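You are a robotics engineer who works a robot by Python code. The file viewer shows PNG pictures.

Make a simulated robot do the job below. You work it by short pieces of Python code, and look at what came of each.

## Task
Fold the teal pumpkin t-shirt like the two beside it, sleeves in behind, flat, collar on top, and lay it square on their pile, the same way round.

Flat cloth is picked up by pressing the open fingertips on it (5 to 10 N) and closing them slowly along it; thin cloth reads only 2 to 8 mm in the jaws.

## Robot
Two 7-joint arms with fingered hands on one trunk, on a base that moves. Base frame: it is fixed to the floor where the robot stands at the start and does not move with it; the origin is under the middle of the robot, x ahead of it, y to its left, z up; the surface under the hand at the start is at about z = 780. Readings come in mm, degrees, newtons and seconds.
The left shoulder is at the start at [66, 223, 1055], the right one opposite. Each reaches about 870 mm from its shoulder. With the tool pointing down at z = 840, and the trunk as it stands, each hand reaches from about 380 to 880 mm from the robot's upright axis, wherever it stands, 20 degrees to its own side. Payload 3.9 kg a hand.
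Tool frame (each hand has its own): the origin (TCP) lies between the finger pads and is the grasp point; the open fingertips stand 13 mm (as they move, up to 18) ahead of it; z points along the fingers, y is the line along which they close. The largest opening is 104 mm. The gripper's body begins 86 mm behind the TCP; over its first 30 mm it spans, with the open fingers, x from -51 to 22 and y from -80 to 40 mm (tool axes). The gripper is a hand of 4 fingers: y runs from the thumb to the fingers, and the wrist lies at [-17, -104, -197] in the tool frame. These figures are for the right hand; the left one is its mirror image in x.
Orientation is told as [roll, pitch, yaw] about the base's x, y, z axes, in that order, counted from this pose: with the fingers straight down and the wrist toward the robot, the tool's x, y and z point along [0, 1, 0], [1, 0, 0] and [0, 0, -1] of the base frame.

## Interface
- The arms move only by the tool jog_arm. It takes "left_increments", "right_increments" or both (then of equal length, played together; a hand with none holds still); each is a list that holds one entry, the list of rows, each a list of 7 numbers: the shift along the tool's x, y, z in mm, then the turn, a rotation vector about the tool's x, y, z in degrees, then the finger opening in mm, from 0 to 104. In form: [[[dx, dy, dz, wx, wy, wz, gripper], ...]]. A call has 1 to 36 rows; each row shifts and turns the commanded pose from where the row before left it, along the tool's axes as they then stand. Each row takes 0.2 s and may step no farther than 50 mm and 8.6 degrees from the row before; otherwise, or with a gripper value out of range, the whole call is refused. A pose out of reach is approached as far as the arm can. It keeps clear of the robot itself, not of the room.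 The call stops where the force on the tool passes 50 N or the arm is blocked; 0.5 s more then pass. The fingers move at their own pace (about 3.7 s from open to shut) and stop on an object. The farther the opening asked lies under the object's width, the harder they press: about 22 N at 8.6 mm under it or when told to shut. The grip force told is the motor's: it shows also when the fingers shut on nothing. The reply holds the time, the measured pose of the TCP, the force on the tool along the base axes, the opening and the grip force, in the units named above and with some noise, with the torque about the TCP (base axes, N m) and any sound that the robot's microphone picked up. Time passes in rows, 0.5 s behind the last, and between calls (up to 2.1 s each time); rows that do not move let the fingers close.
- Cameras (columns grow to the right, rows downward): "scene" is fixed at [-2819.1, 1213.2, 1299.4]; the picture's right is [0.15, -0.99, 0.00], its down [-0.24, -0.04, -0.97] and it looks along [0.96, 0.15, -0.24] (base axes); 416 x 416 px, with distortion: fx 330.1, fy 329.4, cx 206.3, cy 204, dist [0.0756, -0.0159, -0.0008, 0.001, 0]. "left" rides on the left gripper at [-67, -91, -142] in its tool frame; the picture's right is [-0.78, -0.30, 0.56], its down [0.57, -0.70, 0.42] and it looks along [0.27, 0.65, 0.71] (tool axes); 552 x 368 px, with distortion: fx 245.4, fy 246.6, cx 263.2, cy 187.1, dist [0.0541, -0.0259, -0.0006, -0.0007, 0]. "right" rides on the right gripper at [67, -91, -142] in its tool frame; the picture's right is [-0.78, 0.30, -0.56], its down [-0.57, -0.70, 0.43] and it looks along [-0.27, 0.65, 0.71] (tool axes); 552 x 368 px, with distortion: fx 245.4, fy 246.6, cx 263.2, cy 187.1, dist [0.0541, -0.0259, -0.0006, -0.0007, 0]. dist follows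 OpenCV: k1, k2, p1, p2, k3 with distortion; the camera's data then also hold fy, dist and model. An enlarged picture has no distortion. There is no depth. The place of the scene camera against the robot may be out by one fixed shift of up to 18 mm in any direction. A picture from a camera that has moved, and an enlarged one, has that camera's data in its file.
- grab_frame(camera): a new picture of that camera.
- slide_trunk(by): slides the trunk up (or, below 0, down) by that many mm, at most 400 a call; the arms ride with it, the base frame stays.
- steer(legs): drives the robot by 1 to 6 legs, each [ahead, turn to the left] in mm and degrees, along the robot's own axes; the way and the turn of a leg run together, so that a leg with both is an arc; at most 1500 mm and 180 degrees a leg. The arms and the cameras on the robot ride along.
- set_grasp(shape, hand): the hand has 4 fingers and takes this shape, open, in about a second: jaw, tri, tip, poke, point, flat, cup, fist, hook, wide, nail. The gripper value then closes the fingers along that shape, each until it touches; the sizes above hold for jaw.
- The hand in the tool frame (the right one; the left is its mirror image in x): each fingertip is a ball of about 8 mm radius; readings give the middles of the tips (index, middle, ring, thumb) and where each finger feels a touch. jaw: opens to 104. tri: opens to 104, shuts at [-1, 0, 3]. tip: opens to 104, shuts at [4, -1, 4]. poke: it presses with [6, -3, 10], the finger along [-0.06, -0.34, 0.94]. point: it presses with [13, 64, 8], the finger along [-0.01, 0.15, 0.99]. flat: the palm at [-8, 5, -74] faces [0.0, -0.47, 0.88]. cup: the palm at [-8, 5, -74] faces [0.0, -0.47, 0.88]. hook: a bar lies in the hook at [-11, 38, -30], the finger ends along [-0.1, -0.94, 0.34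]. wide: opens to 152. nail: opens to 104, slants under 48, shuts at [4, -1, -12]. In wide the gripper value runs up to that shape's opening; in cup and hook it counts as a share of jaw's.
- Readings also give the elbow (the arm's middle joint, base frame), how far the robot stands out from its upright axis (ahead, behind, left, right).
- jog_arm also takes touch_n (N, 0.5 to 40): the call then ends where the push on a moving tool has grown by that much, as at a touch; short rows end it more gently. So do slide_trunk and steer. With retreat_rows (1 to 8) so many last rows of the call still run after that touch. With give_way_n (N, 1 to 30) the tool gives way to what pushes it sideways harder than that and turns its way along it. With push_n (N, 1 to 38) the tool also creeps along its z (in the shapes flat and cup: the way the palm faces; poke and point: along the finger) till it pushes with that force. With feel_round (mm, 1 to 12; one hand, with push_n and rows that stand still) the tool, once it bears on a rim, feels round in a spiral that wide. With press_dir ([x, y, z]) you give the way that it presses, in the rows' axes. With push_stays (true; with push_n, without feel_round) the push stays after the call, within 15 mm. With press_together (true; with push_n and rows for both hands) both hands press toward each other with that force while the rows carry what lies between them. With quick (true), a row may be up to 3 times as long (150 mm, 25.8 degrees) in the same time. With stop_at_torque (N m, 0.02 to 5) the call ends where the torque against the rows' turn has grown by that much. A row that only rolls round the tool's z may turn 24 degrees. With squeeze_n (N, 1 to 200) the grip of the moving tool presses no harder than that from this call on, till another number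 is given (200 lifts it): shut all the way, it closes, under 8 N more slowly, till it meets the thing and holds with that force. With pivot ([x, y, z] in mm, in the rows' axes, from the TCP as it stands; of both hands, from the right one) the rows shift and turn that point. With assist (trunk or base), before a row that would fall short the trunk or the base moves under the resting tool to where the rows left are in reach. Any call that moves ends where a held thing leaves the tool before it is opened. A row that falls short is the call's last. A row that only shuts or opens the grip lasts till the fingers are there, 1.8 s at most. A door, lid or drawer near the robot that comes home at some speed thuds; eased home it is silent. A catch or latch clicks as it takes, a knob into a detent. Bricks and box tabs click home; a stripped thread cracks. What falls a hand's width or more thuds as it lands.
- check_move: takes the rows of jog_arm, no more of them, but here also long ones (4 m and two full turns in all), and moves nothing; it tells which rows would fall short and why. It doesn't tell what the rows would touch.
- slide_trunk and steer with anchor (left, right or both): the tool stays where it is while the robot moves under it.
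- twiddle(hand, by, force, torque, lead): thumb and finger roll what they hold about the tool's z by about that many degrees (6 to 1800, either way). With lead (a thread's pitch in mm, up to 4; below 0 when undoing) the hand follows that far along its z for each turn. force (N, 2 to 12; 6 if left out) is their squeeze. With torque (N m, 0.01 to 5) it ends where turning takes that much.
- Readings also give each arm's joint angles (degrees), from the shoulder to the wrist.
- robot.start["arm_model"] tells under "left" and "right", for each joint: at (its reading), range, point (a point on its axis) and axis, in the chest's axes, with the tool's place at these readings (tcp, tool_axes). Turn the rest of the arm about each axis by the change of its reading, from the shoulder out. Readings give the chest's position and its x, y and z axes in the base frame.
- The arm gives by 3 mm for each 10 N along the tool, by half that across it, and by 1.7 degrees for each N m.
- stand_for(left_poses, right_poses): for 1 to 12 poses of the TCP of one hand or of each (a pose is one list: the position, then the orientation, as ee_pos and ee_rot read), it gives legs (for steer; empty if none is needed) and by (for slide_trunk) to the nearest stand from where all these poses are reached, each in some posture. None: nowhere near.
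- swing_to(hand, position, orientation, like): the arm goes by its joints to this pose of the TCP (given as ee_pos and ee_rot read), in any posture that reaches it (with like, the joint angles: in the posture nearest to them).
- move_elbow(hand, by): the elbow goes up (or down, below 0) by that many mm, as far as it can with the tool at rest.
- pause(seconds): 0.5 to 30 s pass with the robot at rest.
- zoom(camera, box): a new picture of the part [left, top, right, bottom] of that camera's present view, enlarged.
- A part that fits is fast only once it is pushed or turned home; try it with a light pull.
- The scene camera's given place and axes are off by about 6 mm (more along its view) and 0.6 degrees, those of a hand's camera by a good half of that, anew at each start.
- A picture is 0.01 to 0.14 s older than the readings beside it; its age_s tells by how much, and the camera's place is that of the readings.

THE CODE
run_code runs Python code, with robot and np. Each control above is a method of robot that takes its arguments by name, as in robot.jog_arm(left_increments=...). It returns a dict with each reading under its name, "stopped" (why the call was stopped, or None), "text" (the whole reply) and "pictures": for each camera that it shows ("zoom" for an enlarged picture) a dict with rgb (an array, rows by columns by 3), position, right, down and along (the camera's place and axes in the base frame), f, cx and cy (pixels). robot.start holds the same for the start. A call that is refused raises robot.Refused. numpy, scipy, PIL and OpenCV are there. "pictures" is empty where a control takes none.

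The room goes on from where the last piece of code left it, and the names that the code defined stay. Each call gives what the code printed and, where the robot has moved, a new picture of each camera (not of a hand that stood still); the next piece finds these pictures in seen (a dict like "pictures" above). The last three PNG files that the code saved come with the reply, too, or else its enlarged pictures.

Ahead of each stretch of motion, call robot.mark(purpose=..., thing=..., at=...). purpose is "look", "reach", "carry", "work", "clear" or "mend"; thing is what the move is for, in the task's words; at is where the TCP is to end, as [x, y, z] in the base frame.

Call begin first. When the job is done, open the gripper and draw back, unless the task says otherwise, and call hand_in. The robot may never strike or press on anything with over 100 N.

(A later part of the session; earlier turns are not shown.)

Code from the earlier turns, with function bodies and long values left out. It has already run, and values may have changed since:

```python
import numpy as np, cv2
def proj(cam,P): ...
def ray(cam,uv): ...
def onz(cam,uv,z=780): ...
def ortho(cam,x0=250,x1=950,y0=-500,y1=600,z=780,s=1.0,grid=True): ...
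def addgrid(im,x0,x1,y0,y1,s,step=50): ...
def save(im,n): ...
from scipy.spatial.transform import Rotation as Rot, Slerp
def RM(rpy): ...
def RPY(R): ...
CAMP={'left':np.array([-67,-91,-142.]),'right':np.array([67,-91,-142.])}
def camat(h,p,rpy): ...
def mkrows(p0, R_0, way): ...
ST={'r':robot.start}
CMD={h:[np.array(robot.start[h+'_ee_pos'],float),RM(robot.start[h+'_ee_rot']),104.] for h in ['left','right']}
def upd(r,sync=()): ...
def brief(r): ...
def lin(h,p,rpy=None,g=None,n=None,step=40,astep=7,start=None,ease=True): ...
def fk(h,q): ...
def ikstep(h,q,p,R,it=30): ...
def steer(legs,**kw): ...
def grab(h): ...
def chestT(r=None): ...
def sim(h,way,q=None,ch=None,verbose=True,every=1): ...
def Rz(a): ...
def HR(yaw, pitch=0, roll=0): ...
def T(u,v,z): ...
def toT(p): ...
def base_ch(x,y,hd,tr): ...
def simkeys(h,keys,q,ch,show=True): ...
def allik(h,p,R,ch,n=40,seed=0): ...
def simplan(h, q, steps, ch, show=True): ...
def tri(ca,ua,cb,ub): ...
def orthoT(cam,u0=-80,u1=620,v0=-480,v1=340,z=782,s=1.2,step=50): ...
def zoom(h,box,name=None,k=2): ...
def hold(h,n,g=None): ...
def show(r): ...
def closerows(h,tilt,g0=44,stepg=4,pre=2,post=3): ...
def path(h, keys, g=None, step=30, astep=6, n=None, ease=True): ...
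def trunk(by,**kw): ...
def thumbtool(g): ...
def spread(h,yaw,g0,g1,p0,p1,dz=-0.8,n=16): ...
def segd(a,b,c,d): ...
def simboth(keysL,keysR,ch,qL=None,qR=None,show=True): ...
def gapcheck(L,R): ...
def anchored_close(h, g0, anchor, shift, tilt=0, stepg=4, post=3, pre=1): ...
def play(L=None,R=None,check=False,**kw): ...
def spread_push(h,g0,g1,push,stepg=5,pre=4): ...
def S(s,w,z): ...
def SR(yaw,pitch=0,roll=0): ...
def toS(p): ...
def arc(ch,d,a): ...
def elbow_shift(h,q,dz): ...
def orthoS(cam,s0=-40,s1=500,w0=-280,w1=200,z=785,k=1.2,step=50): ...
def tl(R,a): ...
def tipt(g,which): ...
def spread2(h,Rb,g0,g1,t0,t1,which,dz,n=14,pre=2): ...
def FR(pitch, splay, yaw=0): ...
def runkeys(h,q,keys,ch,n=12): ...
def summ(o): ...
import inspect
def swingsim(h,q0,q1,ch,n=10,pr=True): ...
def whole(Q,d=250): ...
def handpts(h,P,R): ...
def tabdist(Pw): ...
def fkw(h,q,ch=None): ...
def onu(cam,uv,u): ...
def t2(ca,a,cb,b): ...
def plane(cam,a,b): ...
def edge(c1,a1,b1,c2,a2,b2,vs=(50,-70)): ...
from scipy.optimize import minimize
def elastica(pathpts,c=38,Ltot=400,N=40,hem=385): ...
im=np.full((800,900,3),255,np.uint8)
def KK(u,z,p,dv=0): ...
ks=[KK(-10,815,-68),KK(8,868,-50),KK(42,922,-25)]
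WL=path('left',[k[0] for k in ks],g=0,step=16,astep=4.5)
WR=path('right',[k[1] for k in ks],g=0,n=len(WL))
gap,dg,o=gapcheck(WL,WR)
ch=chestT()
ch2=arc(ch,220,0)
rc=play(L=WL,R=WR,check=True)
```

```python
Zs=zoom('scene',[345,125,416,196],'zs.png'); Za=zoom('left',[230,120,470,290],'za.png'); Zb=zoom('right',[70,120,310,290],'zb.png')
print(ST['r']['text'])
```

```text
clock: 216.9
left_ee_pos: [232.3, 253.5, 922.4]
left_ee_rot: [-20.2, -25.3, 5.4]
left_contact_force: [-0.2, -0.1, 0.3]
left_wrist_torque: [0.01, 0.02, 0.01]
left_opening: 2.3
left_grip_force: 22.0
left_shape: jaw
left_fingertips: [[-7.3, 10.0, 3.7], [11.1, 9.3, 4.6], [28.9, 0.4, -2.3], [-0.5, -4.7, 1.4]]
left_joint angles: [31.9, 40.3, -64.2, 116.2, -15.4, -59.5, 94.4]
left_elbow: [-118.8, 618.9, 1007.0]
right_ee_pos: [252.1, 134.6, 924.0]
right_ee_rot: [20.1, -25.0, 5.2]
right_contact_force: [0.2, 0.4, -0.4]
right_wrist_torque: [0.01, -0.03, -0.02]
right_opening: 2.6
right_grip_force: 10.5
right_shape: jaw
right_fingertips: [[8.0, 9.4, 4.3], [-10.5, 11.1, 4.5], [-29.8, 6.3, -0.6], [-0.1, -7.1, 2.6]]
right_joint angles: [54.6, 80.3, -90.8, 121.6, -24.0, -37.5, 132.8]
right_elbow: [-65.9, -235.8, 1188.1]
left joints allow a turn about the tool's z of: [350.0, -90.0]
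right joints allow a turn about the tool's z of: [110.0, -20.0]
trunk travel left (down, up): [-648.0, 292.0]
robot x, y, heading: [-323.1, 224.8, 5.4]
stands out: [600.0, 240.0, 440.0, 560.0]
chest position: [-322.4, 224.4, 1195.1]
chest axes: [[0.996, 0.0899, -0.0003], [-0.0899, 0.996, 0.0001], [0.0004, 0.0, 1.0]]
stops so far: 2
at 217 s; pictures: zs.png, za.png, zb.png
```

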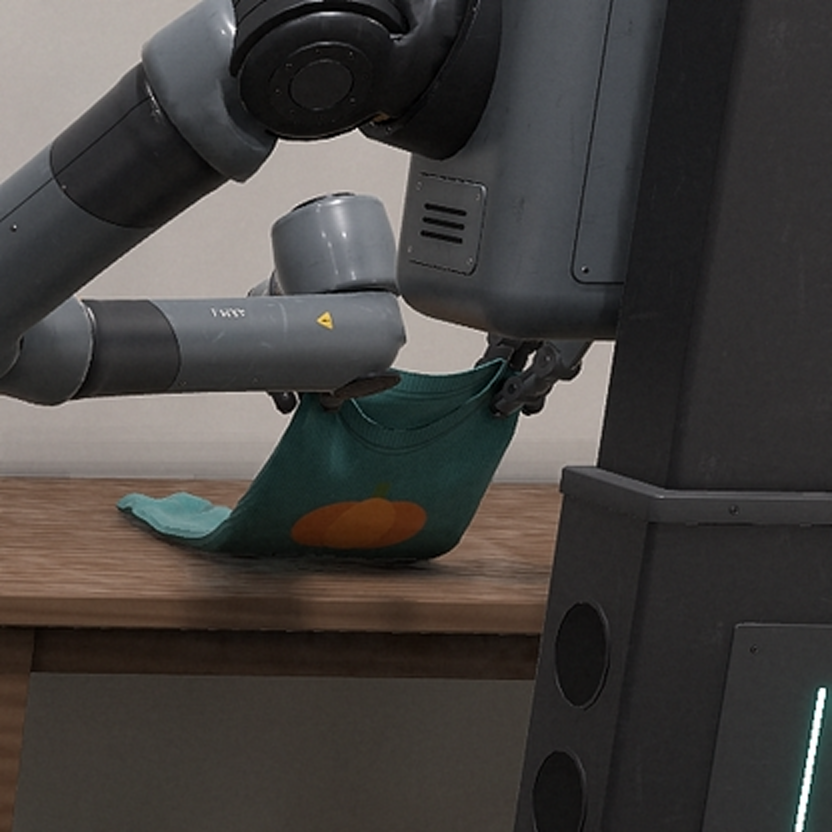

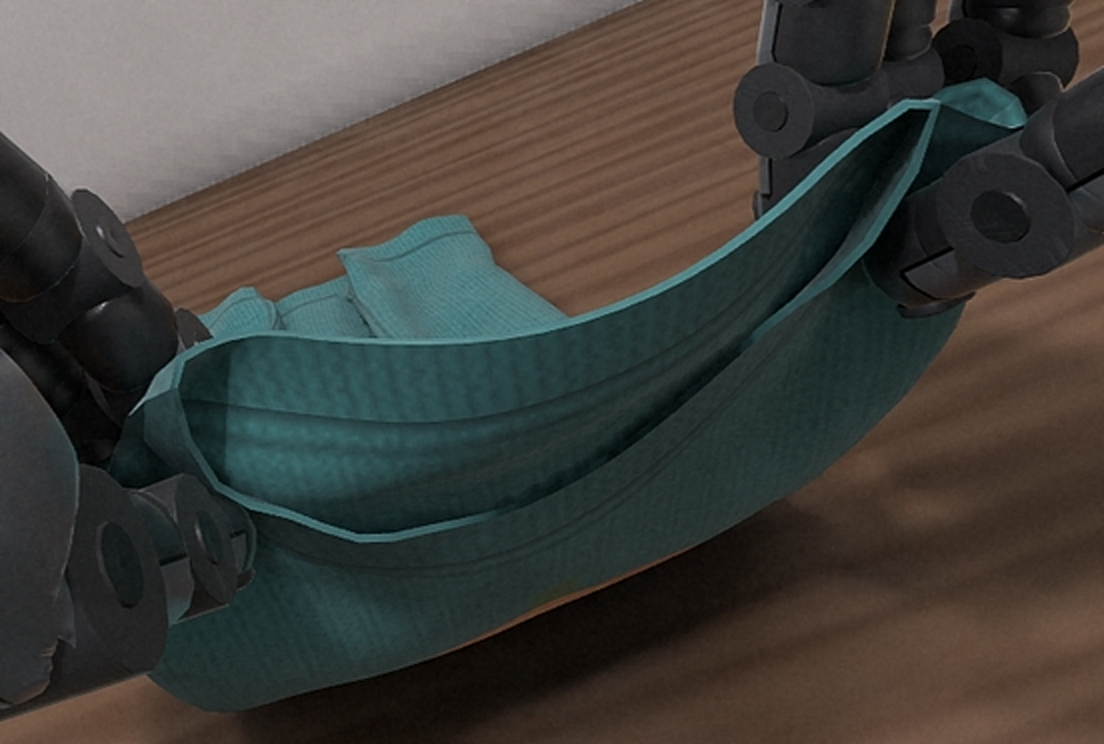

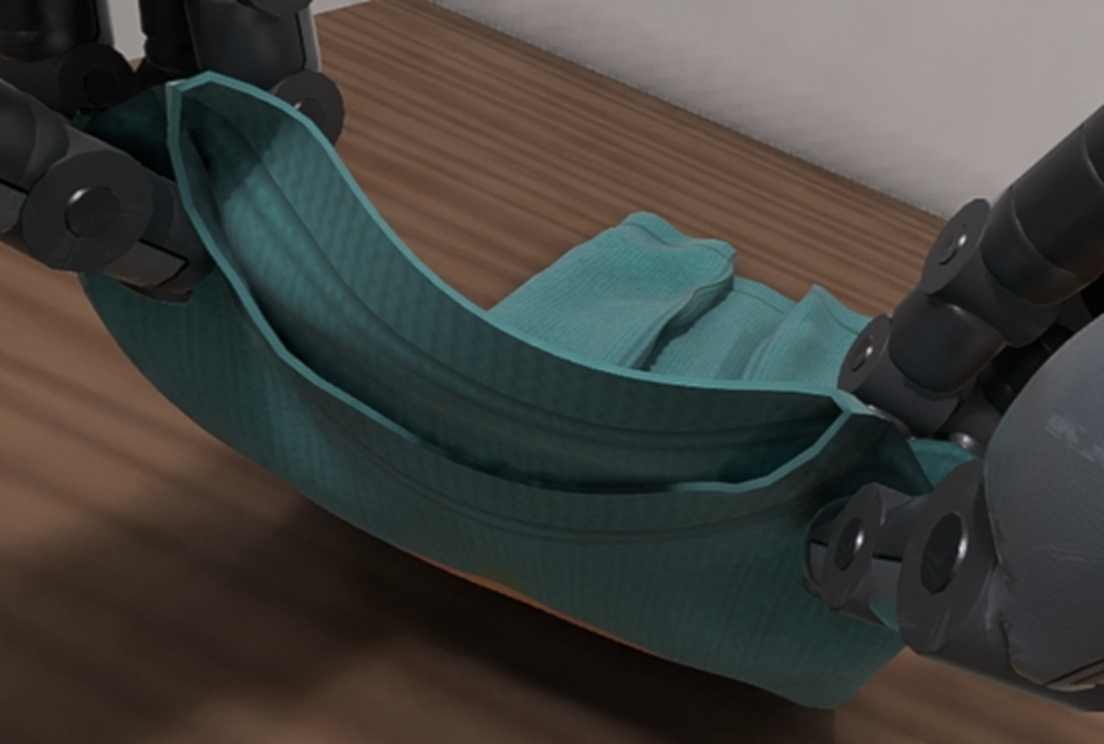

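```python
print('hem L',toT(onz(Za,np.array([(310,288)])/2,780)[0]).round(),'hem R',toT(onz(Zb,np.array([(765,284)])/2,783)[0]).round())
print('corners',t2(Za,(342,252),Zb,(817,286)),t2(Za,(248,289),Zb,(730,243)))
robot.mark(purpose='work',thing="fold the teal t-shirt in half",at=T(262,50,922).round().tolist())
r=steer([[220,0]]); print(r['left_joint angles'],r['right_joint angles'])
for h in CMD: print(h,toT(CMD[h][0]).round())
```

```text
hem L [383. -24. 780.] hem R [401. -10. 783.]
corners (array([334., -37., 820.]), np.float64(9.1)) (array([346.,   7., 816.]), np.float64(10.5))
t 219.2 stopped None
  left [453.4, 274.2, 921.9] [-20.2, -25.0, 5.5] F [-0.3, 0.0, 0.4] open 2.3 grip 22.1 elb [101.0, 638.9, 1007.1]
  right [473.0, 154.6, 923.7] [20.0, -25.0, 5.2] F [0.2, -0.2, -0.6] open 2.6 grip 9.7 elb [155.0, -214.9, 1188.1]
  base [-103.2, 242.1, 5.3] [600.0, 240.0, 440.0, 560.0]
[32.0, 40.3, -64.1, 116.3, -15.0, -59.6, 94.2] [54.5, 80.2, -90.8, 121.5, -24.2, -37.6, 132.9]
left [264.  50. 922.]
right [273. -71. 924.]
at 219 s; pictures: scene, right, left
```

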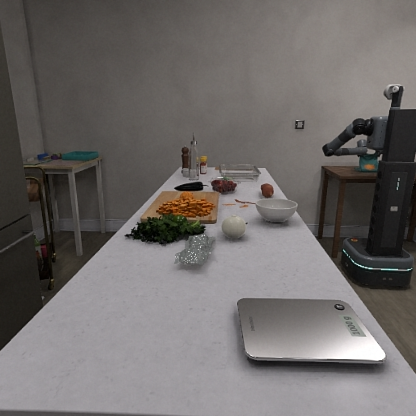

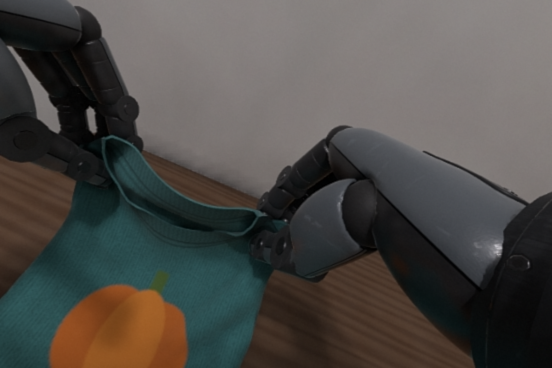

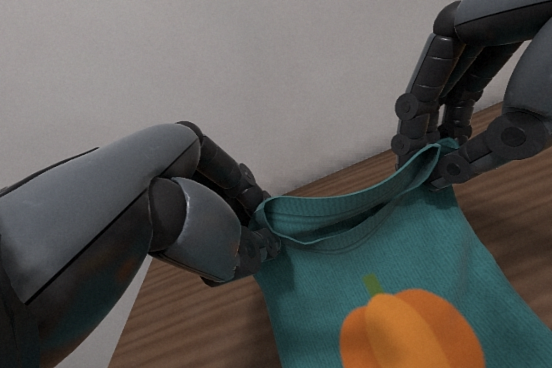

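```python
def KK(u,z,p,dv=0,s=2.5): return (T(u,50+dv+s,z),FR(p,-20)),(T(u+8,-70+dv-s,z+3),FR(p,20))
ks=[KK(285,902,0,-1,1.5),KK(308,868,28,-2)]
WL=path('left',[k[0] for k in ks],g=0,step=16,astep=5); WR=path('right',[k[1] for k in ks],g=0,n=len(WL))
print(len(WL)); gap,dg,o=gapcheck(WL,WR); print(summ(o['left']));print(summ(o['right']))
rc=play(L=WL,R=WR,check=True)
if 'every row' in rc['text'] and dg>40:
    robot.mark(purpose='work',thing="fold the teal t-shirt in half",at=ks[-1][0][0].round().tolist())
    r=play(L=WL,R=WR); print(r['left_joint angles'],r['right_joint angles'])
```

```text
13
left err 0 q [ 55.  29. -55.  84.  61. -75.  68.] elb [ 201.  573. 1068.] ymin 573 zmin 1011
right err 0 q [  91.   56. -110.   91.  109.  -40.   53.] elb [ 263.  -97. 1257.] ymin -214 zmin 1193
arm gap 36  door gap 83
err 0 j1 33 j2min 29 j4 84..116 j6 -75..-60 j7 68..93 elb y 573..638 z 1011
err 0 j1 57 j2min 56 j4 91..122 j6 -40..-26 j7 53..130 elb y -214..-97 z 1193
every row is in reach
left fingertips at the last pose, as now bent (base frame): [[505.0, 271.0, 863.0], [500.0, 288.0, 858.0], [490.0, 307.0, 861.0], [491.0, 278.0, 870.0]]
right fingertips at the last pose, as now bent (base frame): [[522.0, 165.0, 866.0], [523.0, 147.0, 860.0], [519.0, 127.0, 861.0], [508.0, 155.0, 874.0]]
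t 223.4 stopped None
  left [496.2, 278.4, 868.9] [-20.1, 28.0, 5.4] F [0.0, -0.1, 0.6] open 2.3 grip 22.3 elb [198.0, 571.9, 1064.8]
  right [515.5, 155.1, 870.9] [19.9, 28.0, 5.2] F [0.4, -0.7, 0.1] open 1.7 grip 10.0 elb [262.1, -97.1, 1257.0]
[53.9, 28.8, -54.2, 84.5, 59.9, -75.3, 67.5] [90.8, 56.4, -109.3, 90.8, 108.4, -39.7, 53.1]
at 223 s; pictures: scene, right, left
```

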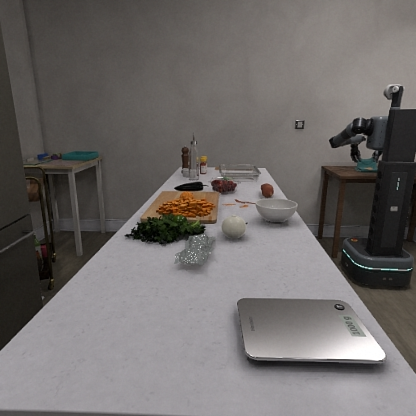

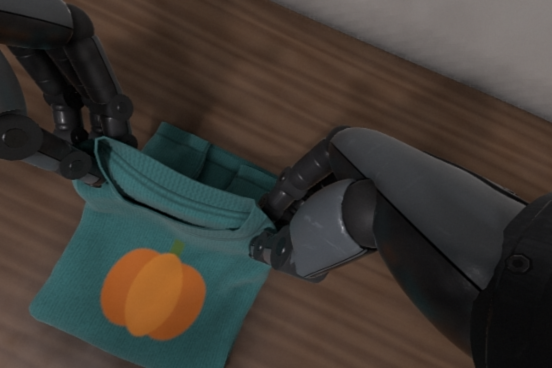

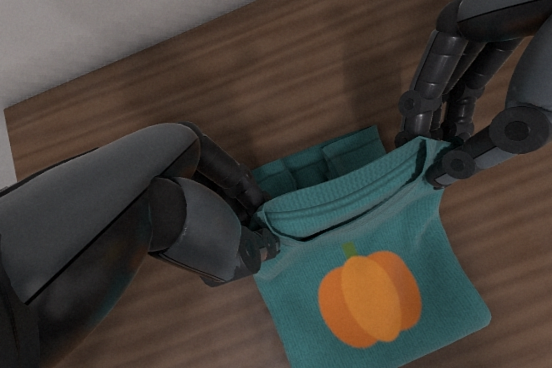

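```python
Za=zoom('left',[230,110,470,290],'za.png'); Zb=zoom('right',[65,100,305,280],'zb.png')
cL=grab('left'); cR=grab('right')
a=orthoT(cL,120,440,-160,140,787,1.8,step=20); b=orthoT(cR,120,440,-160,140,790,1.8,step=20)
save(np.hstack([a,b]),'ab.png')
```

```text
at 223 s; pictures: za.png, zb.png, ab.png
```

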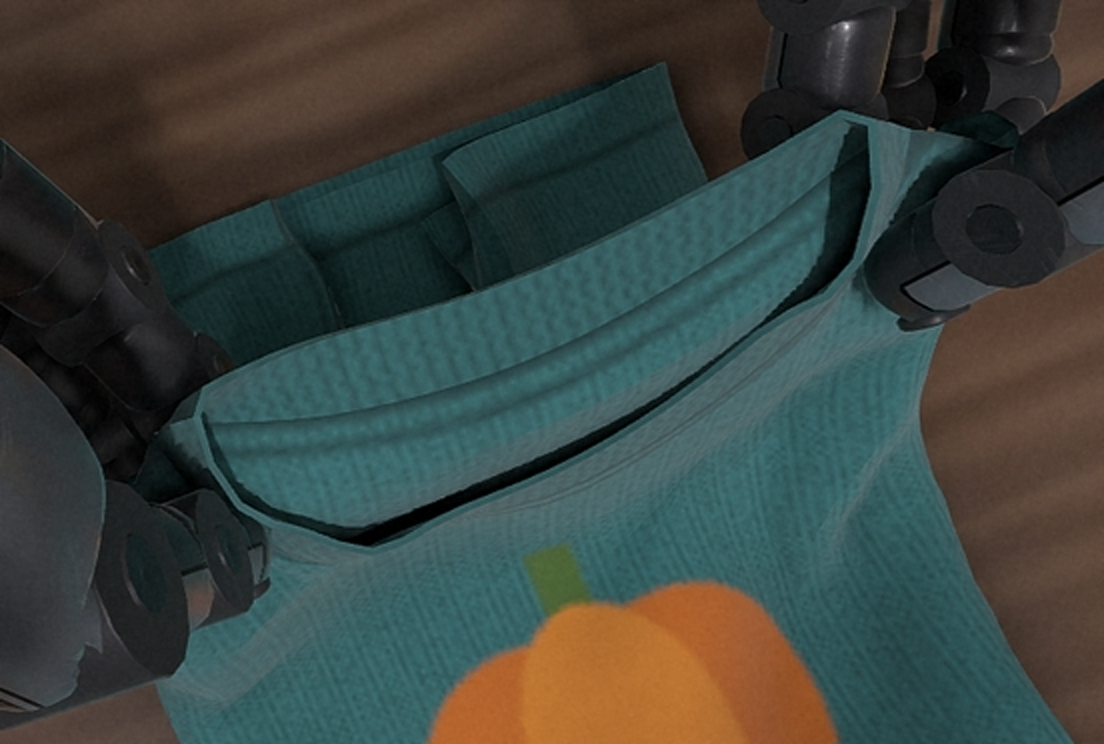

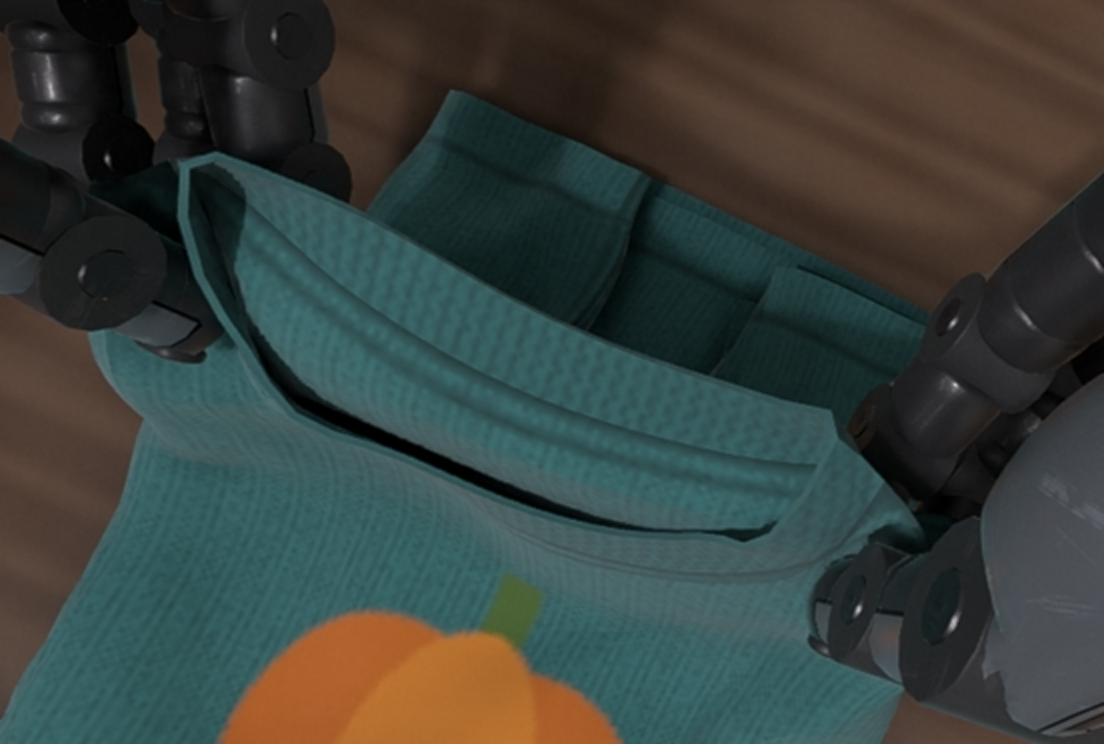

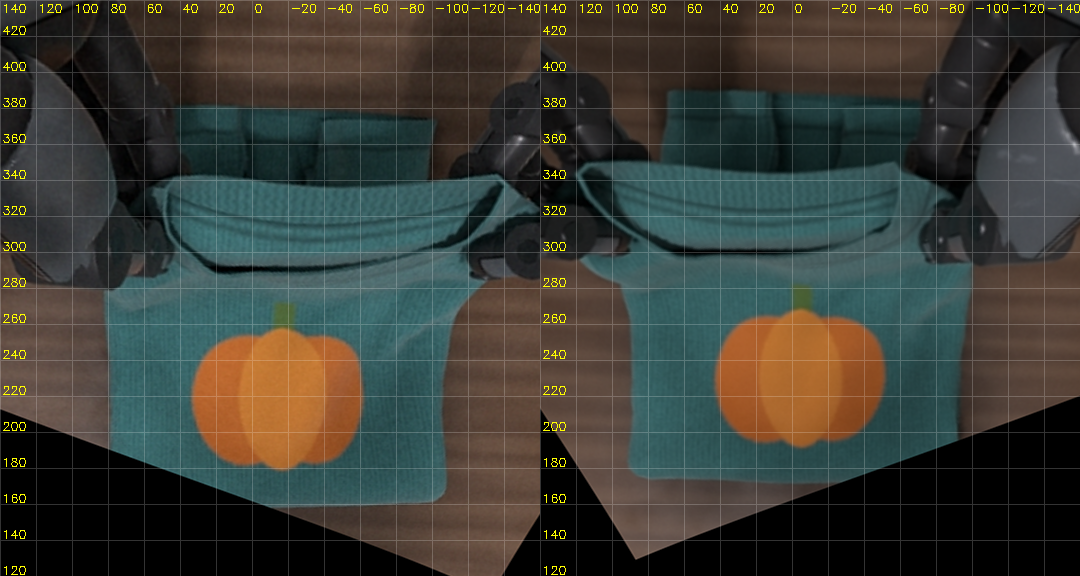

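```python
print('Ltip',t2(Za,(203,385),Zb,(213,153)),'Rtip',t2(Za,(838,110),Zb,(830,410)))
print('stem',t2(Za,(548,548),Zb,(524,582)),'flapR',t2(Za,(440,163),Zb,(778,268)),'flapL',t2(Za,(273,202),Zb,(648,177)))
for h in CMD:
    r=ST['r']; p=np.array(r[h+'_ee_pos']); R=RM(r[h+'_ee_rot']); print(h,toT(p).round(),[toT(p+R@np.array(t)).round() for t in r[h+'_fingertips']])
def KK2(u,z,p,dv=-3,s=2.5,yaw=-1.5):
    return (T(u+1.5,50+dv+s,z),FR(p,-20,yaw)),(T(u+8-1.5,-70+dv-s,z+3),FR(p,20,yaw))
for p in (35,40,45):
    ks=[KK2(332,842,(28+p)/2+2),KK2(344,818,p),KK2(375,845,p-3),KK2(385,890,p-20)]
    for i,h in enumerate(['left','right']):
        q,oo=runkeys(h,np.array(ST['r'][h+'_joint angles']),[k[i] for k in ks],chestT()); print(p,h,summ(oo),[round(oo[j][1]) for j in (11,23,35,47)])
Zs=zoom('scene',[335,140,395,200],'zs.png')
```

```text
Ltip (array([328.,  40., 901.]), np.float64(7.9)) Rtip (array([328., -58., 906.]), np.float64(8.0))
stem (array([280., -12., 822.]), np.float64(9.8)) flapR (array([370., -32., 808.]), np.float64(8.5)) flapL (array([380.,   8., 801.]), np.float64(9.2))
left [307.  50. 869.] [array([315.,  40., 864.]), array([312.,  59., 857.]), array([304.,  78., 862.]), array([303.,  51., 871.])]
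right [315. -74. 871.] [array([321., -66., 866.]), array([320., -84., 860.]), array([ 314., -102.,  860.]), array([306., -73., 873.])]
35 left err 0 j1 54 j2min 14 j4 45..84 j6 -75..-65 j7 47..67 elb y 483..570 z 1066 [0, 0, 0, 0]
35 right err 0 j1 81 j2min 40 j4 57..90 j6 -53..-31 j7 37..56 elb y -96..-31 z 1192 [0, 0, 0, 0]
40 left err 1150 j1 54 j2min -23 j4 2..83 j6 -115..-68 j7 -172..67 elb y 211..570 z 1066 [0, 0, 3, 1131]
40 right err 0 j1 79 j2min 33 j4 45..90 j6 -62..-38 j7 32..52 elb y -96..-4 z 1178 [0, 0, 0, 0]
45 left err 21 j1 54 j2min 4 j4 23..83 j6 -78..-63 j7 38..67 elb y 430..569 z 1066 [0, 10, 21, 0]
45 right err 1 j1 64 j2min 20 j4 20..90 j6 -79..-41 j7 24..52 elb y -95..58 z 1131 [0, 0, 1, 0]
at 223 s; pictures: zs.png
```

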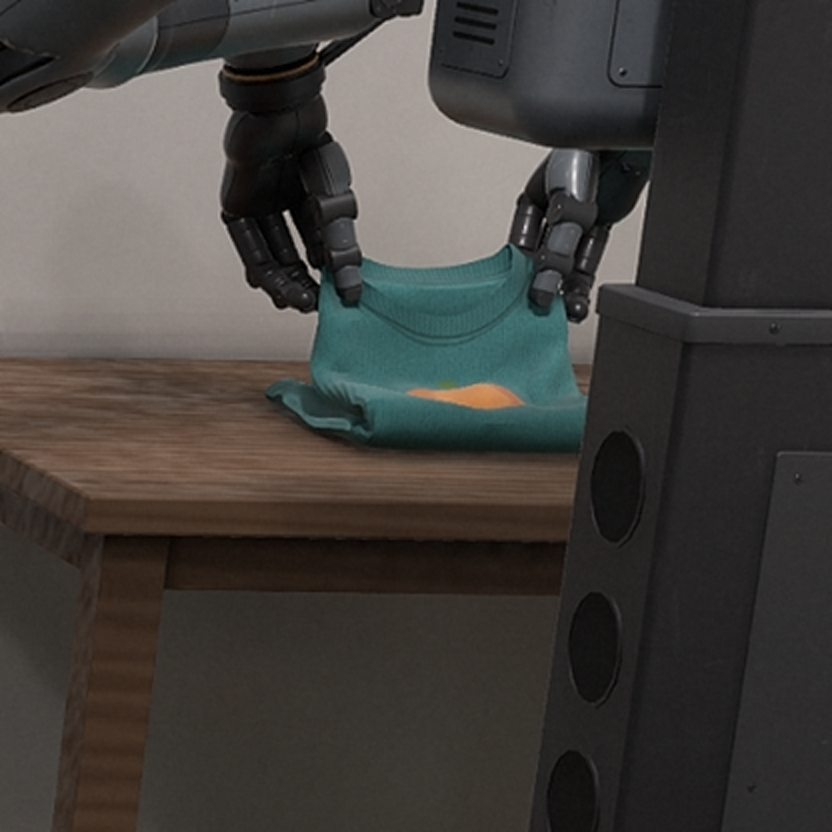

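```python
ks=[KK2(332,848,32),KK2(346,822,35)]
WL=path('left',[k[0] for k in ks],g=0,n=7); WR=path('right',[k[1] for k in ks],g=0,n=7)
gapcheck(WL,WR)
robot.mark(purpose='work',thing="fold the teal t-shirt in half",at=ks[-1][0][0].round().tolist())
r=play(L=WL,R=WR)
cL=grab('left'); cR=grab('right')
a=orthoT(cL,140,440,-160,140,805,1.8,step=20); b=orthoT(cR,140,440,-160,140,808,1.8,step=20)
save(np.hstack([a,b]),'ab.png'); Zs=zoom('scene',[335,140,395,200],'zs.png')
```

```text
left err 0 q [ 62.  16. -55.  52.  69. -72.  51.] elb [ 227.  500. 1082.] ymin 500 zmin 1067
right err 0 q [  81.   42. -101.   63.  118.  -51.   39.] elb [ 287.  -44. 1194.] ymin -92 zmin 1194
arm gap 40  door gap 201
t 225.5 stopped None
  left [535.6, 281.5, 823.0] [-20.3, 34.6, 3.6] F [-0.2, -0.4, 0.6] open 2.3 grip 22.0 elb [225.1, 503.1, 1080.2]
  right [551.7, 157.7, 825.6] [20.1, 35.0, 3.7] F [0.1, -0.5, 0.3] open 1.7 grip 9.7 elb [284.9, -45.9, 1193.0]
at 227 s; pictures: scene, right, left, ab.png, zs.png
```

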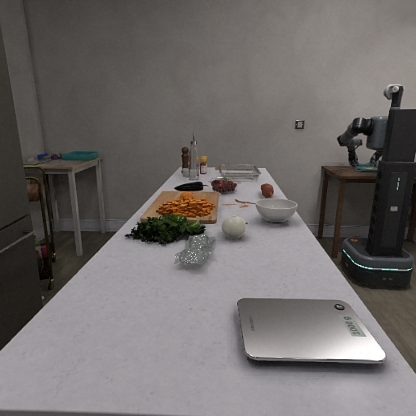

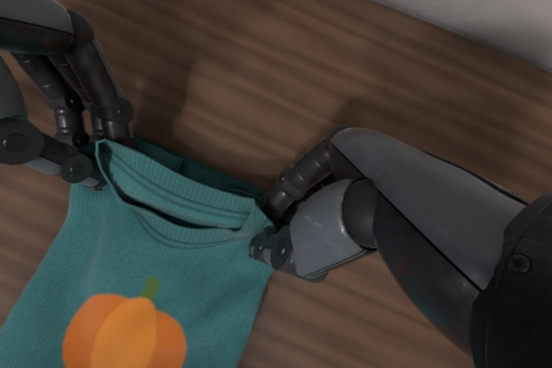

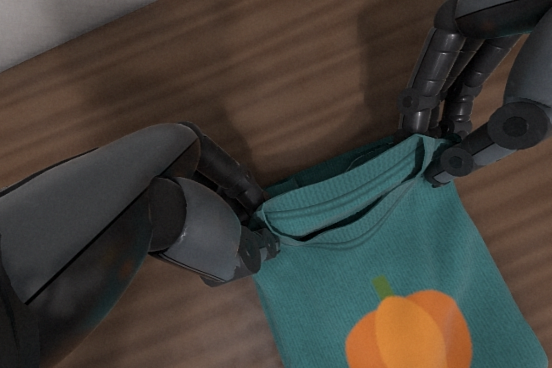

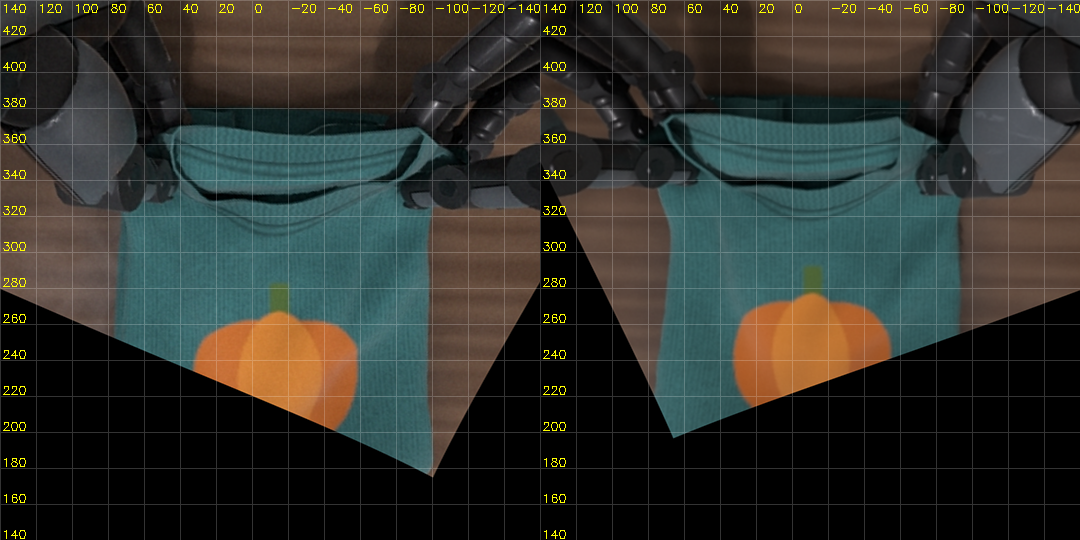

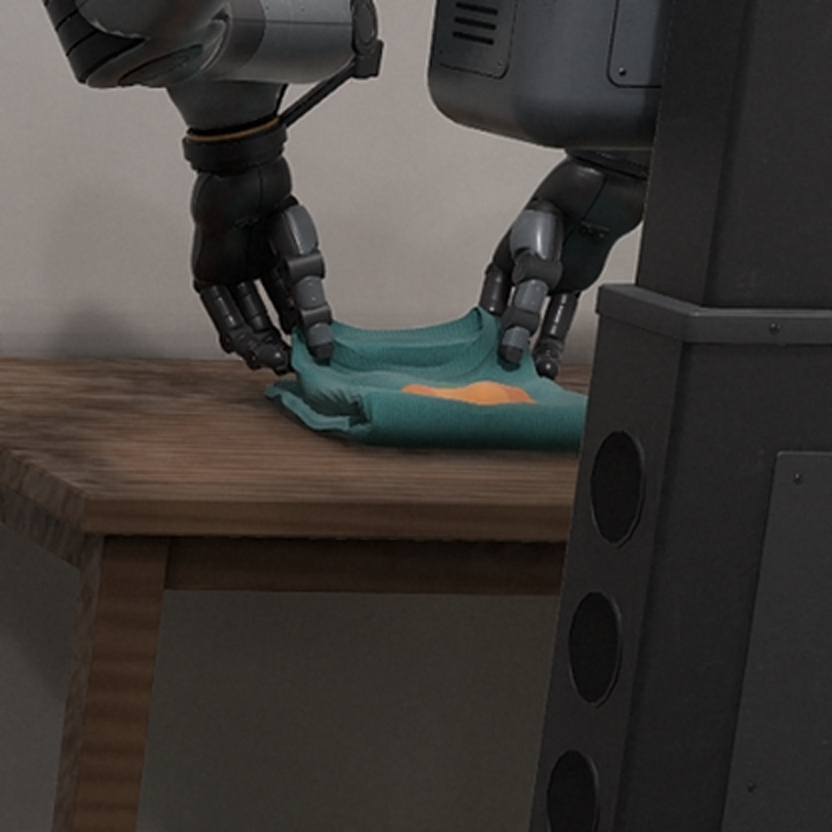

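```python
seq=[((351,822,35),0),((353,823,35),12),((356,825,34),20),((361,828,31),26),((370,830,27),28),((382,831,22),28),((394,832,17),28),((404,835,13),28),((408,846,11),28),((403,866,10),28),((385,888,11),28),((355,904,12),28),((322,912,14),28),((295,914,15),28),((280,914,16),28)]
WL=[KK2(*k)[0]+(g,) for k,g in seq]; WR=[KK2(*k)[1]+(g,) for k,g in seq]
gapcheck(WL,WR)
rc=play(L=WL,R=WR,check=True)
if 'every row' in rc['text']:
    robot.mark(purpose='clear',thing="teal t-shirt's shoulders",at=WL[-1][0].round().tolist())
    r=play(L=WL,R=WR)
    cL=grab('left'); cR=grab('right')
    a=orthoT(cL,120,440,-160,140,805,1.8,step=20); b=orthoT(cR,120,440,-160,140,808,1.8,step=20)
    save(np.hstack([a,b]),'ab.png'); Zs=zoom('scene',[335,140,395,200],'zs.png')
```

```text
left err 0 q [ 50.  36. -54. 103.  49. -75.  75.] elb [ 177.  609. 1062.] ymin 489 zmin 1062
right err 0 q [ 103.   68. -123.  113.   80.  -27.   81.] elb [ 223. -134. 1310.] ymin -134 zmin 1187
arm gap 40  door gap 156
every row is in reach
left fingertips at the last pose, as now bent (base frame): [[479.0, 267.0, 911.0], [476.0, 284.0, 905.0], [467.0, 304.0, 906.0], [465.0, 275.0, 915.0]]
right fingertips at the last pose, as now bent (base frame): [[493.0, 160.0, 914.0], [494.0, 143.0, 908.0], [490.0, 123.0, 907.0], [477.0, 152.0, 917.0]]
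t 231.7 stopped None
  left [470.3, 275.6, 914.0] [-20.0, 15.9, 3.6] F [0.0, -0.2, 0.6] open 28.1 grip 0.0 elb [177.0, 611.1, 1065.0]
  right [486.8, 151.2, 916.6] [19.9, 15.7, 3.6] F [0.3, -0.8, 0.1] open 28.4 grip 0.1 elb [222.1, -134.3, 1312.1]
at 232 s; pictures: scene, right, left, ab.png, zs.png
```

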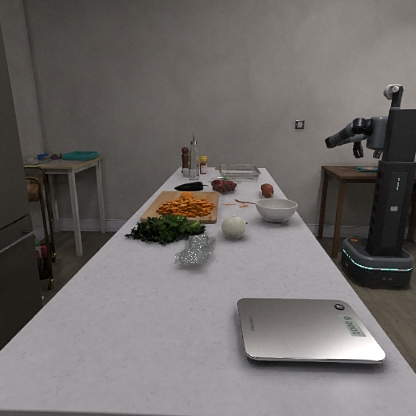

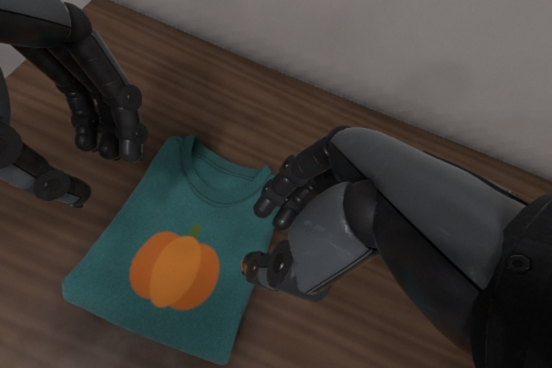

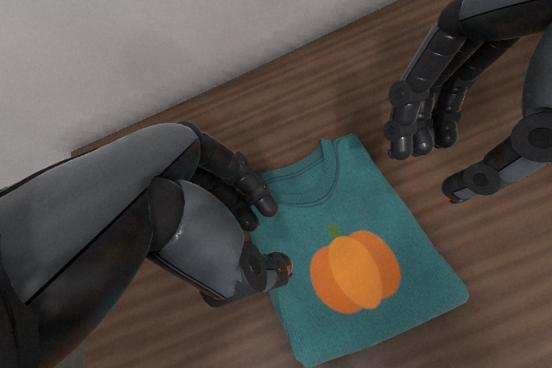

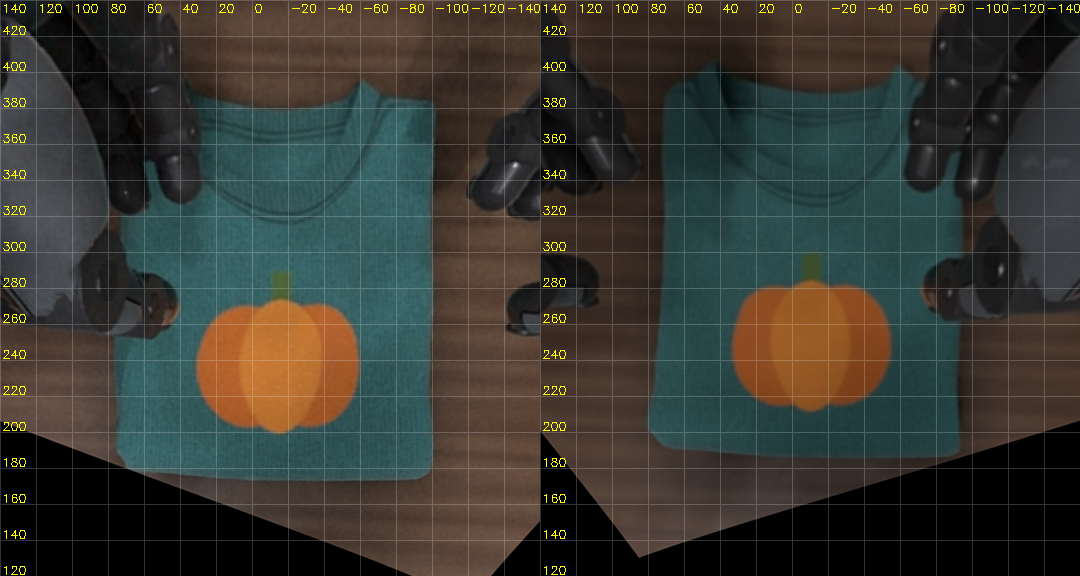

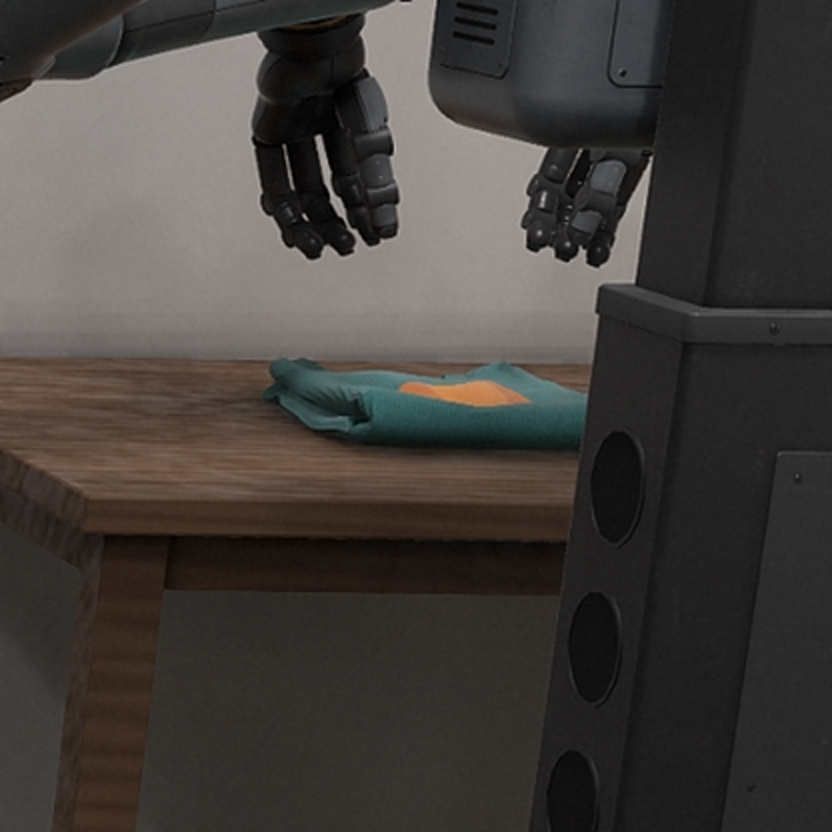

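```python
def tips(h,g):
    sx=1 if h=='right' else -1; y=8+g/2
    return np.array([[(7+5*g/104)*sx,y,4],[-11*sx,y,4],[(-30-5*g/104)*sx,y,0.5],[0,-y,3]])
OFF={'left':np.array([0,0,0.]),'right':np.array([9,7,3.])}
def PAT(u,w,z,g,pitch,sp,yaw,vc=-13,rot=-1):
    out=[]
    for h,s in (('left',1),('right',-1)):
        R=FR(pitch,-s*sp,-s*yaw+rot); tp=tips(h,g); o=OFF[h]
        m=T(u+o[0]-s*w*np.radians(rot),vc+s*w+o[1],0); p=m-R@tp[1]; p[2]=z+o[2]; out.append((p,R))
    return out
P1=lambda z: PAT(198,54,z,28,10,13,15); P2=lambda z: PAT(356,53,z,96,-1,16,8,vc=-15)
for P,g in ((P1(802),28),(P2(802),96)):
    for h,(p,R) in zip(('left','right'),P): print(h,toT(p).round(),[(toT(p+R@t)-OFF[h]).round().tolist() for t in tips(h,g)],'cam',(toT(p+R@CAMP[h])-OFF[h]).round())
WL=path('left',[P1(862)[0],P1(822)[0]],g=28,step=22); WR=path('right',[P1(862)[1],P1(822)[1]],g=28,n=len(WL))
gap,dg,o=gapcheck(WL,WR); print(summ(o['left']),'\n',summ(o['right']))
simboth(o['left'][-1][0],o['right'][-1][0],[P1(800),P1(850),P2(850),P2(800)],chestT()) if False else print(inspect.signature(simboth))
for i,h in enumerate(['left','right']):
    q,oo=runkeys(h,o[h][-1][0],[k[i] for k in [P1(800),P1(850),P2(850),P2(800)]],chestT()); print(h,summ(oo),q.round(),oo[-1][2][3].round())
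rc=play(L=WL,R=WR,check=True)
```

```text
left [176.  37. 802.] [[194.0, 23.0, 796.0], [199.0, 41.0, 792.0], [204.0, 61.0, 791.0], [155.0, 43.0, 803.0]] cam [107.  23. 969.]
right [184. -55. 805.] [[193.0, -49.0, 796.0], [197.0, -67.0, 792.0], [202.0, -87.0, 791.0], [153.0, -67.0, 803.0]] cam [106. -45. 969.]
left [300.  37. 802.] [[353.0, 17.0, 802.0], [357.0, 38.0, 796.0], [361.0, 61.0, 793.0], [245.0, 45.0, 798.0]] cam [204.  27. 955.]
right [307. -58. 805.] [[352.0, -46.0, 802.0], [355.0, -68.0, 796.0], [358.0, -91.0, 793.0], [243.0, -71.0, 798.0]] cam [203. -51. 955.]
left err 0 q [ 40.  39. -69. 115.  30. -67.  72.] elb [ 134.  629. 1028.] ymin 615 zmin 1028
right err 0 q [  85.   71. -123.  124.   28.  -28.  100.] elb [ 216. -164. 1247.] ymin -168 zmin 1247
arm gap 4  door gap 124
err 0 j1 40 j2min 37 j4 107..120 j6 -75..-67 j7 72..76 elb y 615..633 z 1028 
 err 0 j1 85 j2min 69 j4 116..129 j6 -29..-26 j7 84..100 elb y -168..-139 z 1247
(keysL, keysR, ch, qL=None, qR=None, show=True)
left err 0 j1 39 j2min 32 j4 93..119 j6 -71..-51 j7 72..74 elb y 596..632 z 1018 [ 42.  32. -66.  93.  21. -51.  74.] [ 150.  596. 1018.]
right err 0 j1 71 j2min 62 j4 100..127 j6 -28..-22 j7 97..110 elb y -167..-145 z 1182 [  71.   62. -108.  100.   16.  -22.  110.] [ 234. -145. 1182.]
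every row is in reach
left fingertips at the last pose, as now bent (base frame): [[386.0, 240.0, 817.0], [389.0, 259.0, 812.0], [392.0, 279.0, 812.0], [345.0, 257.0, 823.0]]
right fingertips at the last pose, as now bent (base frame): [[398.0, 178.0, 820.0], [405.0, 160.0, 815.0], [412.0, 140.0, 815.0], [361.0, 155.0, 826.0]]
at 232 s; pictures: scene
```

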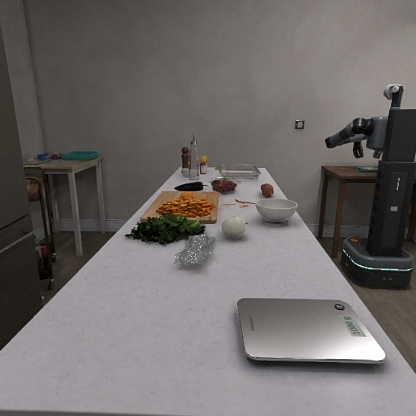

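```python
P1=lambda z: PAT(198,57,z,28,10,13,16)
WL=path('left',[P1(866)[0],P1(829)[0]],g=28,step=24); WR=path('right',[P1(866)[1],P1(829)[1]],g=28,n=len(WL))
gapcheck(WL,WR)
robot.mark(purpose='work',thing="press the teal t-shirt's fold flat",at=P1(800)[0][0].round().tolist())
r=play(L=WL,R=WR)
r=play(L=lin('left',*P1(792)[0],n=9,ease=False),R=lin('right',*P1(792)[1],n=9,ease=False),touch_n=6)
print(r['text'][:700])
Zs=zoom('scene',[335,140,395,200],'zs.png')
```

```text
left err 0 q [ 40.  40. -68. 117.  31. -68.  71.] elb [ 134.  633. 1031.] ymin 616 zmin 1031
right err 0 q [  87.   72. -124.  125.   30.  -27.   97.] elb [ 213. -166. 1253.] ymin -169 zmin 1253
arm gap 13  door gap 123
t 233.9 stopped None
  left [365.8, 256.1, 829.2] [-13.0, 9.9, -11.6] F [-0.2, 0.1, 0.8] open 28.1 grip 0.1 elb [134.1, 633.0, 1030.8]
  right [382.4, 158.2, 831.8] [13.0, 10.0, 20.4] F [0.3, -1.1, 0.2] open 28.4 grip 0.1 elb [211.1, -168.0, 1250.0]
t 236.2 stopped stopped in row 8 (right hand): the force on the tool changed by as much as was asked; the commanded pose now lies on the row's line, as far along as the tool got
  left [366.3, 256.6, 806.3] [-12.8, 9.7, -11.6] F [-0.1, 0.6, 4.2] open 28.7 grip 0.0 elb [130.0, 630.1, 1024.9]
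  right [383.3, 158.8, 808.4] [12.8, 9.7, 20.3] F [0.2, -0.5, 4.4] open 28.1 grip 0.0 elb [216.1, -166.0, 1230.2]
clock: 236.2
left_ee_pos: [366.3, 256.6, 806.3]
left_ee_rot: [-12.8, 9.7, -11.6]
left_contact_force: [-0.1, 0.6, 4.2]
left_wrist_torque: [0.08, -0.05, 0.02]
left_opening: 28.7
left_grip_force: 0.0
left_shape: jaw
left_fingertips: [[-8.9, 22.1, 4.4], [11.3, 22.0, 4.0], [30.1, 20.9, -0.1], [-0.2, -22.6, 3.1]]
left_joint angles: [39.3, 39.5, -69.8, 113.9, 29.0, -64.9, 71.3]
left_elbow: [130.0, 630.1, 1024.9]
right_ee_pos: [383.3, 158.8, 808.4]
right_ee_rot: [12.8, 9.7, 20.3]
right_contact_force: [0.2, -0.5, 4.4]
right_wrist_torque: [-0.07, -0.07, -0.02]
right_opening: 28.1
right_grip_force: 0.0
right_shape: jaw
right_fingertips: [[9.1, 20.7, 3.4], [-11.1, 21.2, 3.6], [-30.9, 21.4, -0.1], [-0.2,
at 236 s; pictures: scene, right, left, zs.png
```

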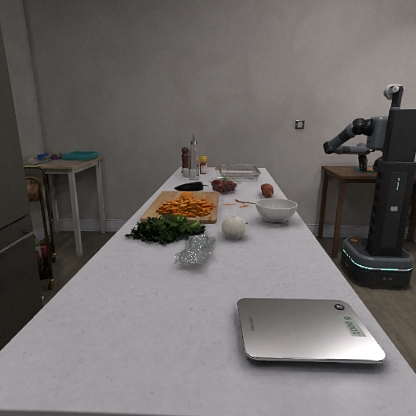

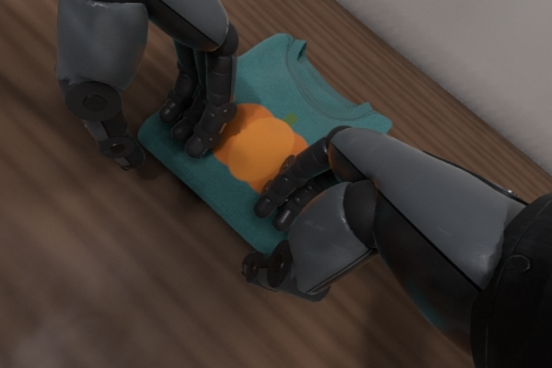

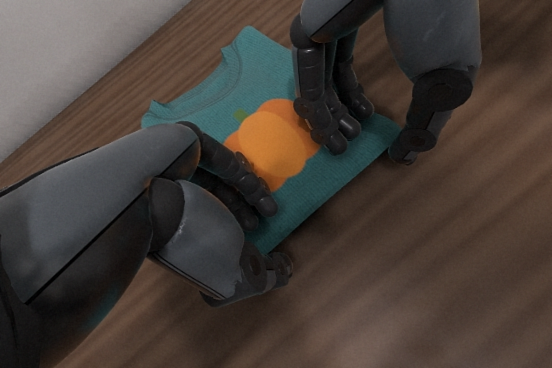

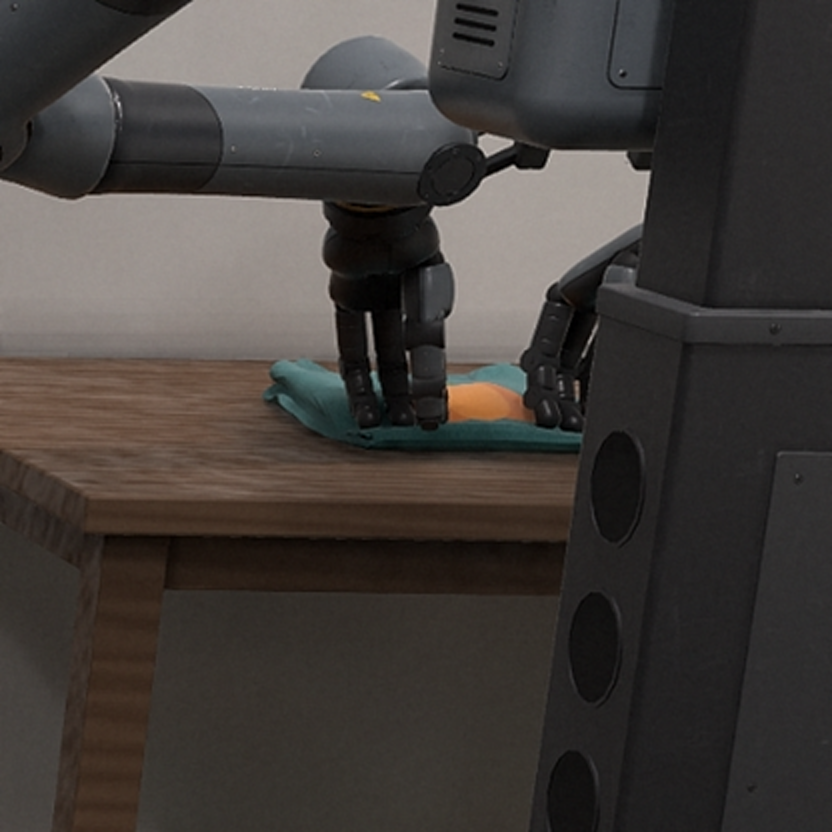

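```python
P2=lambda z: PAT(356,54,z,96,-1,16,9,vc=-15)
def mid(a,b,t,z):
    return [(np.r_[(a[i][0]*(1-t)+b[i][0]*t)[:2],z+3*i],Slerp([0,1],Rot.from_matrix([a[i][1],b[i][1]]))(t).as_matrix()) for i in (0,1)]
ks=[mid(P1(800),P2(800),0.04,836),mid(P1(800),P2(800),0.5,860),mid(P1(800),P2(800),0.95,850),P2(834)]
WL=path('left',[k[0] for k in ks],g=96,n=12); WR=path('right',[k[1] for k in ks],g=96,n=12)
WL=[(p,R,28 if i<2 else 96) for i,(p,R,g) in enumerate(WL)]; WR=[(p,R,28 if i<2 else 96) for i,(p,R,g) in enumerate(WR)]
gapcheck(WL,WR)
robot.mark(purpose='work',thing="press the teal t-shirt's shoulders flat",at=P2(804)[0][0].round().tolist())
r=play(L=WL,R=WR)
Zs=zoom('scene',[335,140,395,200],'zs0.png')
r=play(L=lin('left',*P2(794)[0],n=10,ease=False),R=lin('right',*P2(794)[1],n=10,ease=False),touch_n=6)
print(r['text'][:900])
Zs=zoom('scene',[335,140,395,200],'zs.png')
```

```text
left err 0 q [ 44.  35. -65.  98.  25. -54.  72.] elb [ 155.  606. 1031.] ymin 606 zmin 1028
right err 0 q [  76.   65. -110.  105.   23.  -22.  105.] elb [ 229. -152. 1207.] ymin -171 zmin 1207
arm gap 13  door gap 121
t 239.9 stopped None
  left [490.2, 267.8, 831.7] [-16.1, -0.7, -4.9] F [-0.1, -0.1, 0.8] open 92.1 grip 0.1 elb [153.1, 605.1, 1027.0]
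  right [506.0, 167.1, 834.3] [16.1, -0.7, 13.4] F [0.3, -0.4, 0.0] open 91.7 grip 0.1 elb [229.2, -153.0, 1205.1]
t 242.5 stopped stopped in row 10 (right hand): the force on the tool changed by as much as was asked; the commanded pose now lies on the row's line, as far along as the tool got
  left [489.6, 267.1, 801.2] [-16.0, -1.0, -4.9] F [0.1, 0.1, 3.3] open 91.7 grip 0.1 elb [147.1, 596.0, 1015.1]
  right [506.1, 167.9, 805.7] [15.8, -1.2, 13.3] F [0.3, -1.2, 2.8] open 93.1 grip 0.1 elb [229.0, -150.0, 1176.9]
clock: 242.5
left_ee_pos: [489.6, 267.1, 801.2]
left_ee_rot: [-16.0, -1.0, -4.9]
left_contact_force: [0.1, 0.1, 3.3]
left_wrist_torque: [0.09, -0.05, 0.02]
left_opening: 91.7
left_grip_force: 0.1
left_shape: jaw
left_fingertips: [[-12.4, 54.8, 4.2], [11.2, 56.6, 3.8], [34.2, 56.5, -0.7], [0.5, -57.4, 2.1]]
left_joint angles: [40.8, 31.9, -64.7, 93.3, 22.4, -51.1, 70.6]
left_elbow: [147.1, 596.0, 1015.1]
right_ee_pos: [506.1, 167.9, 805.7]
right_ee_rot: [15.8, -1.2, 13.3]
right_contact_force: [0.3, -1.2, 2.8]
right_wrist_torque: [0.06, -0.06, 0.06]
right_opening: 93.1
right_grip_force: 0.1
right_shape: jaw
right_fingertips: [[12.6, 55.0, 4.3], [-11.1, 56.0, 3.9], [-34.1, 56.0, 0.2], [0.2, -56.0, 2.0]]
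right_joint angles: [68.5, 62.4, -105.4, 100.4, 18.9, -22.0, 104.5]
right_elbow: [229.0, -150.0, 1176.9]
left joints allow a turn about the tool's z of: [40.0, -70.0]
right joints allow a tu
at 243 s; pictures: scene, right, left, zs0.png, zs.png
```

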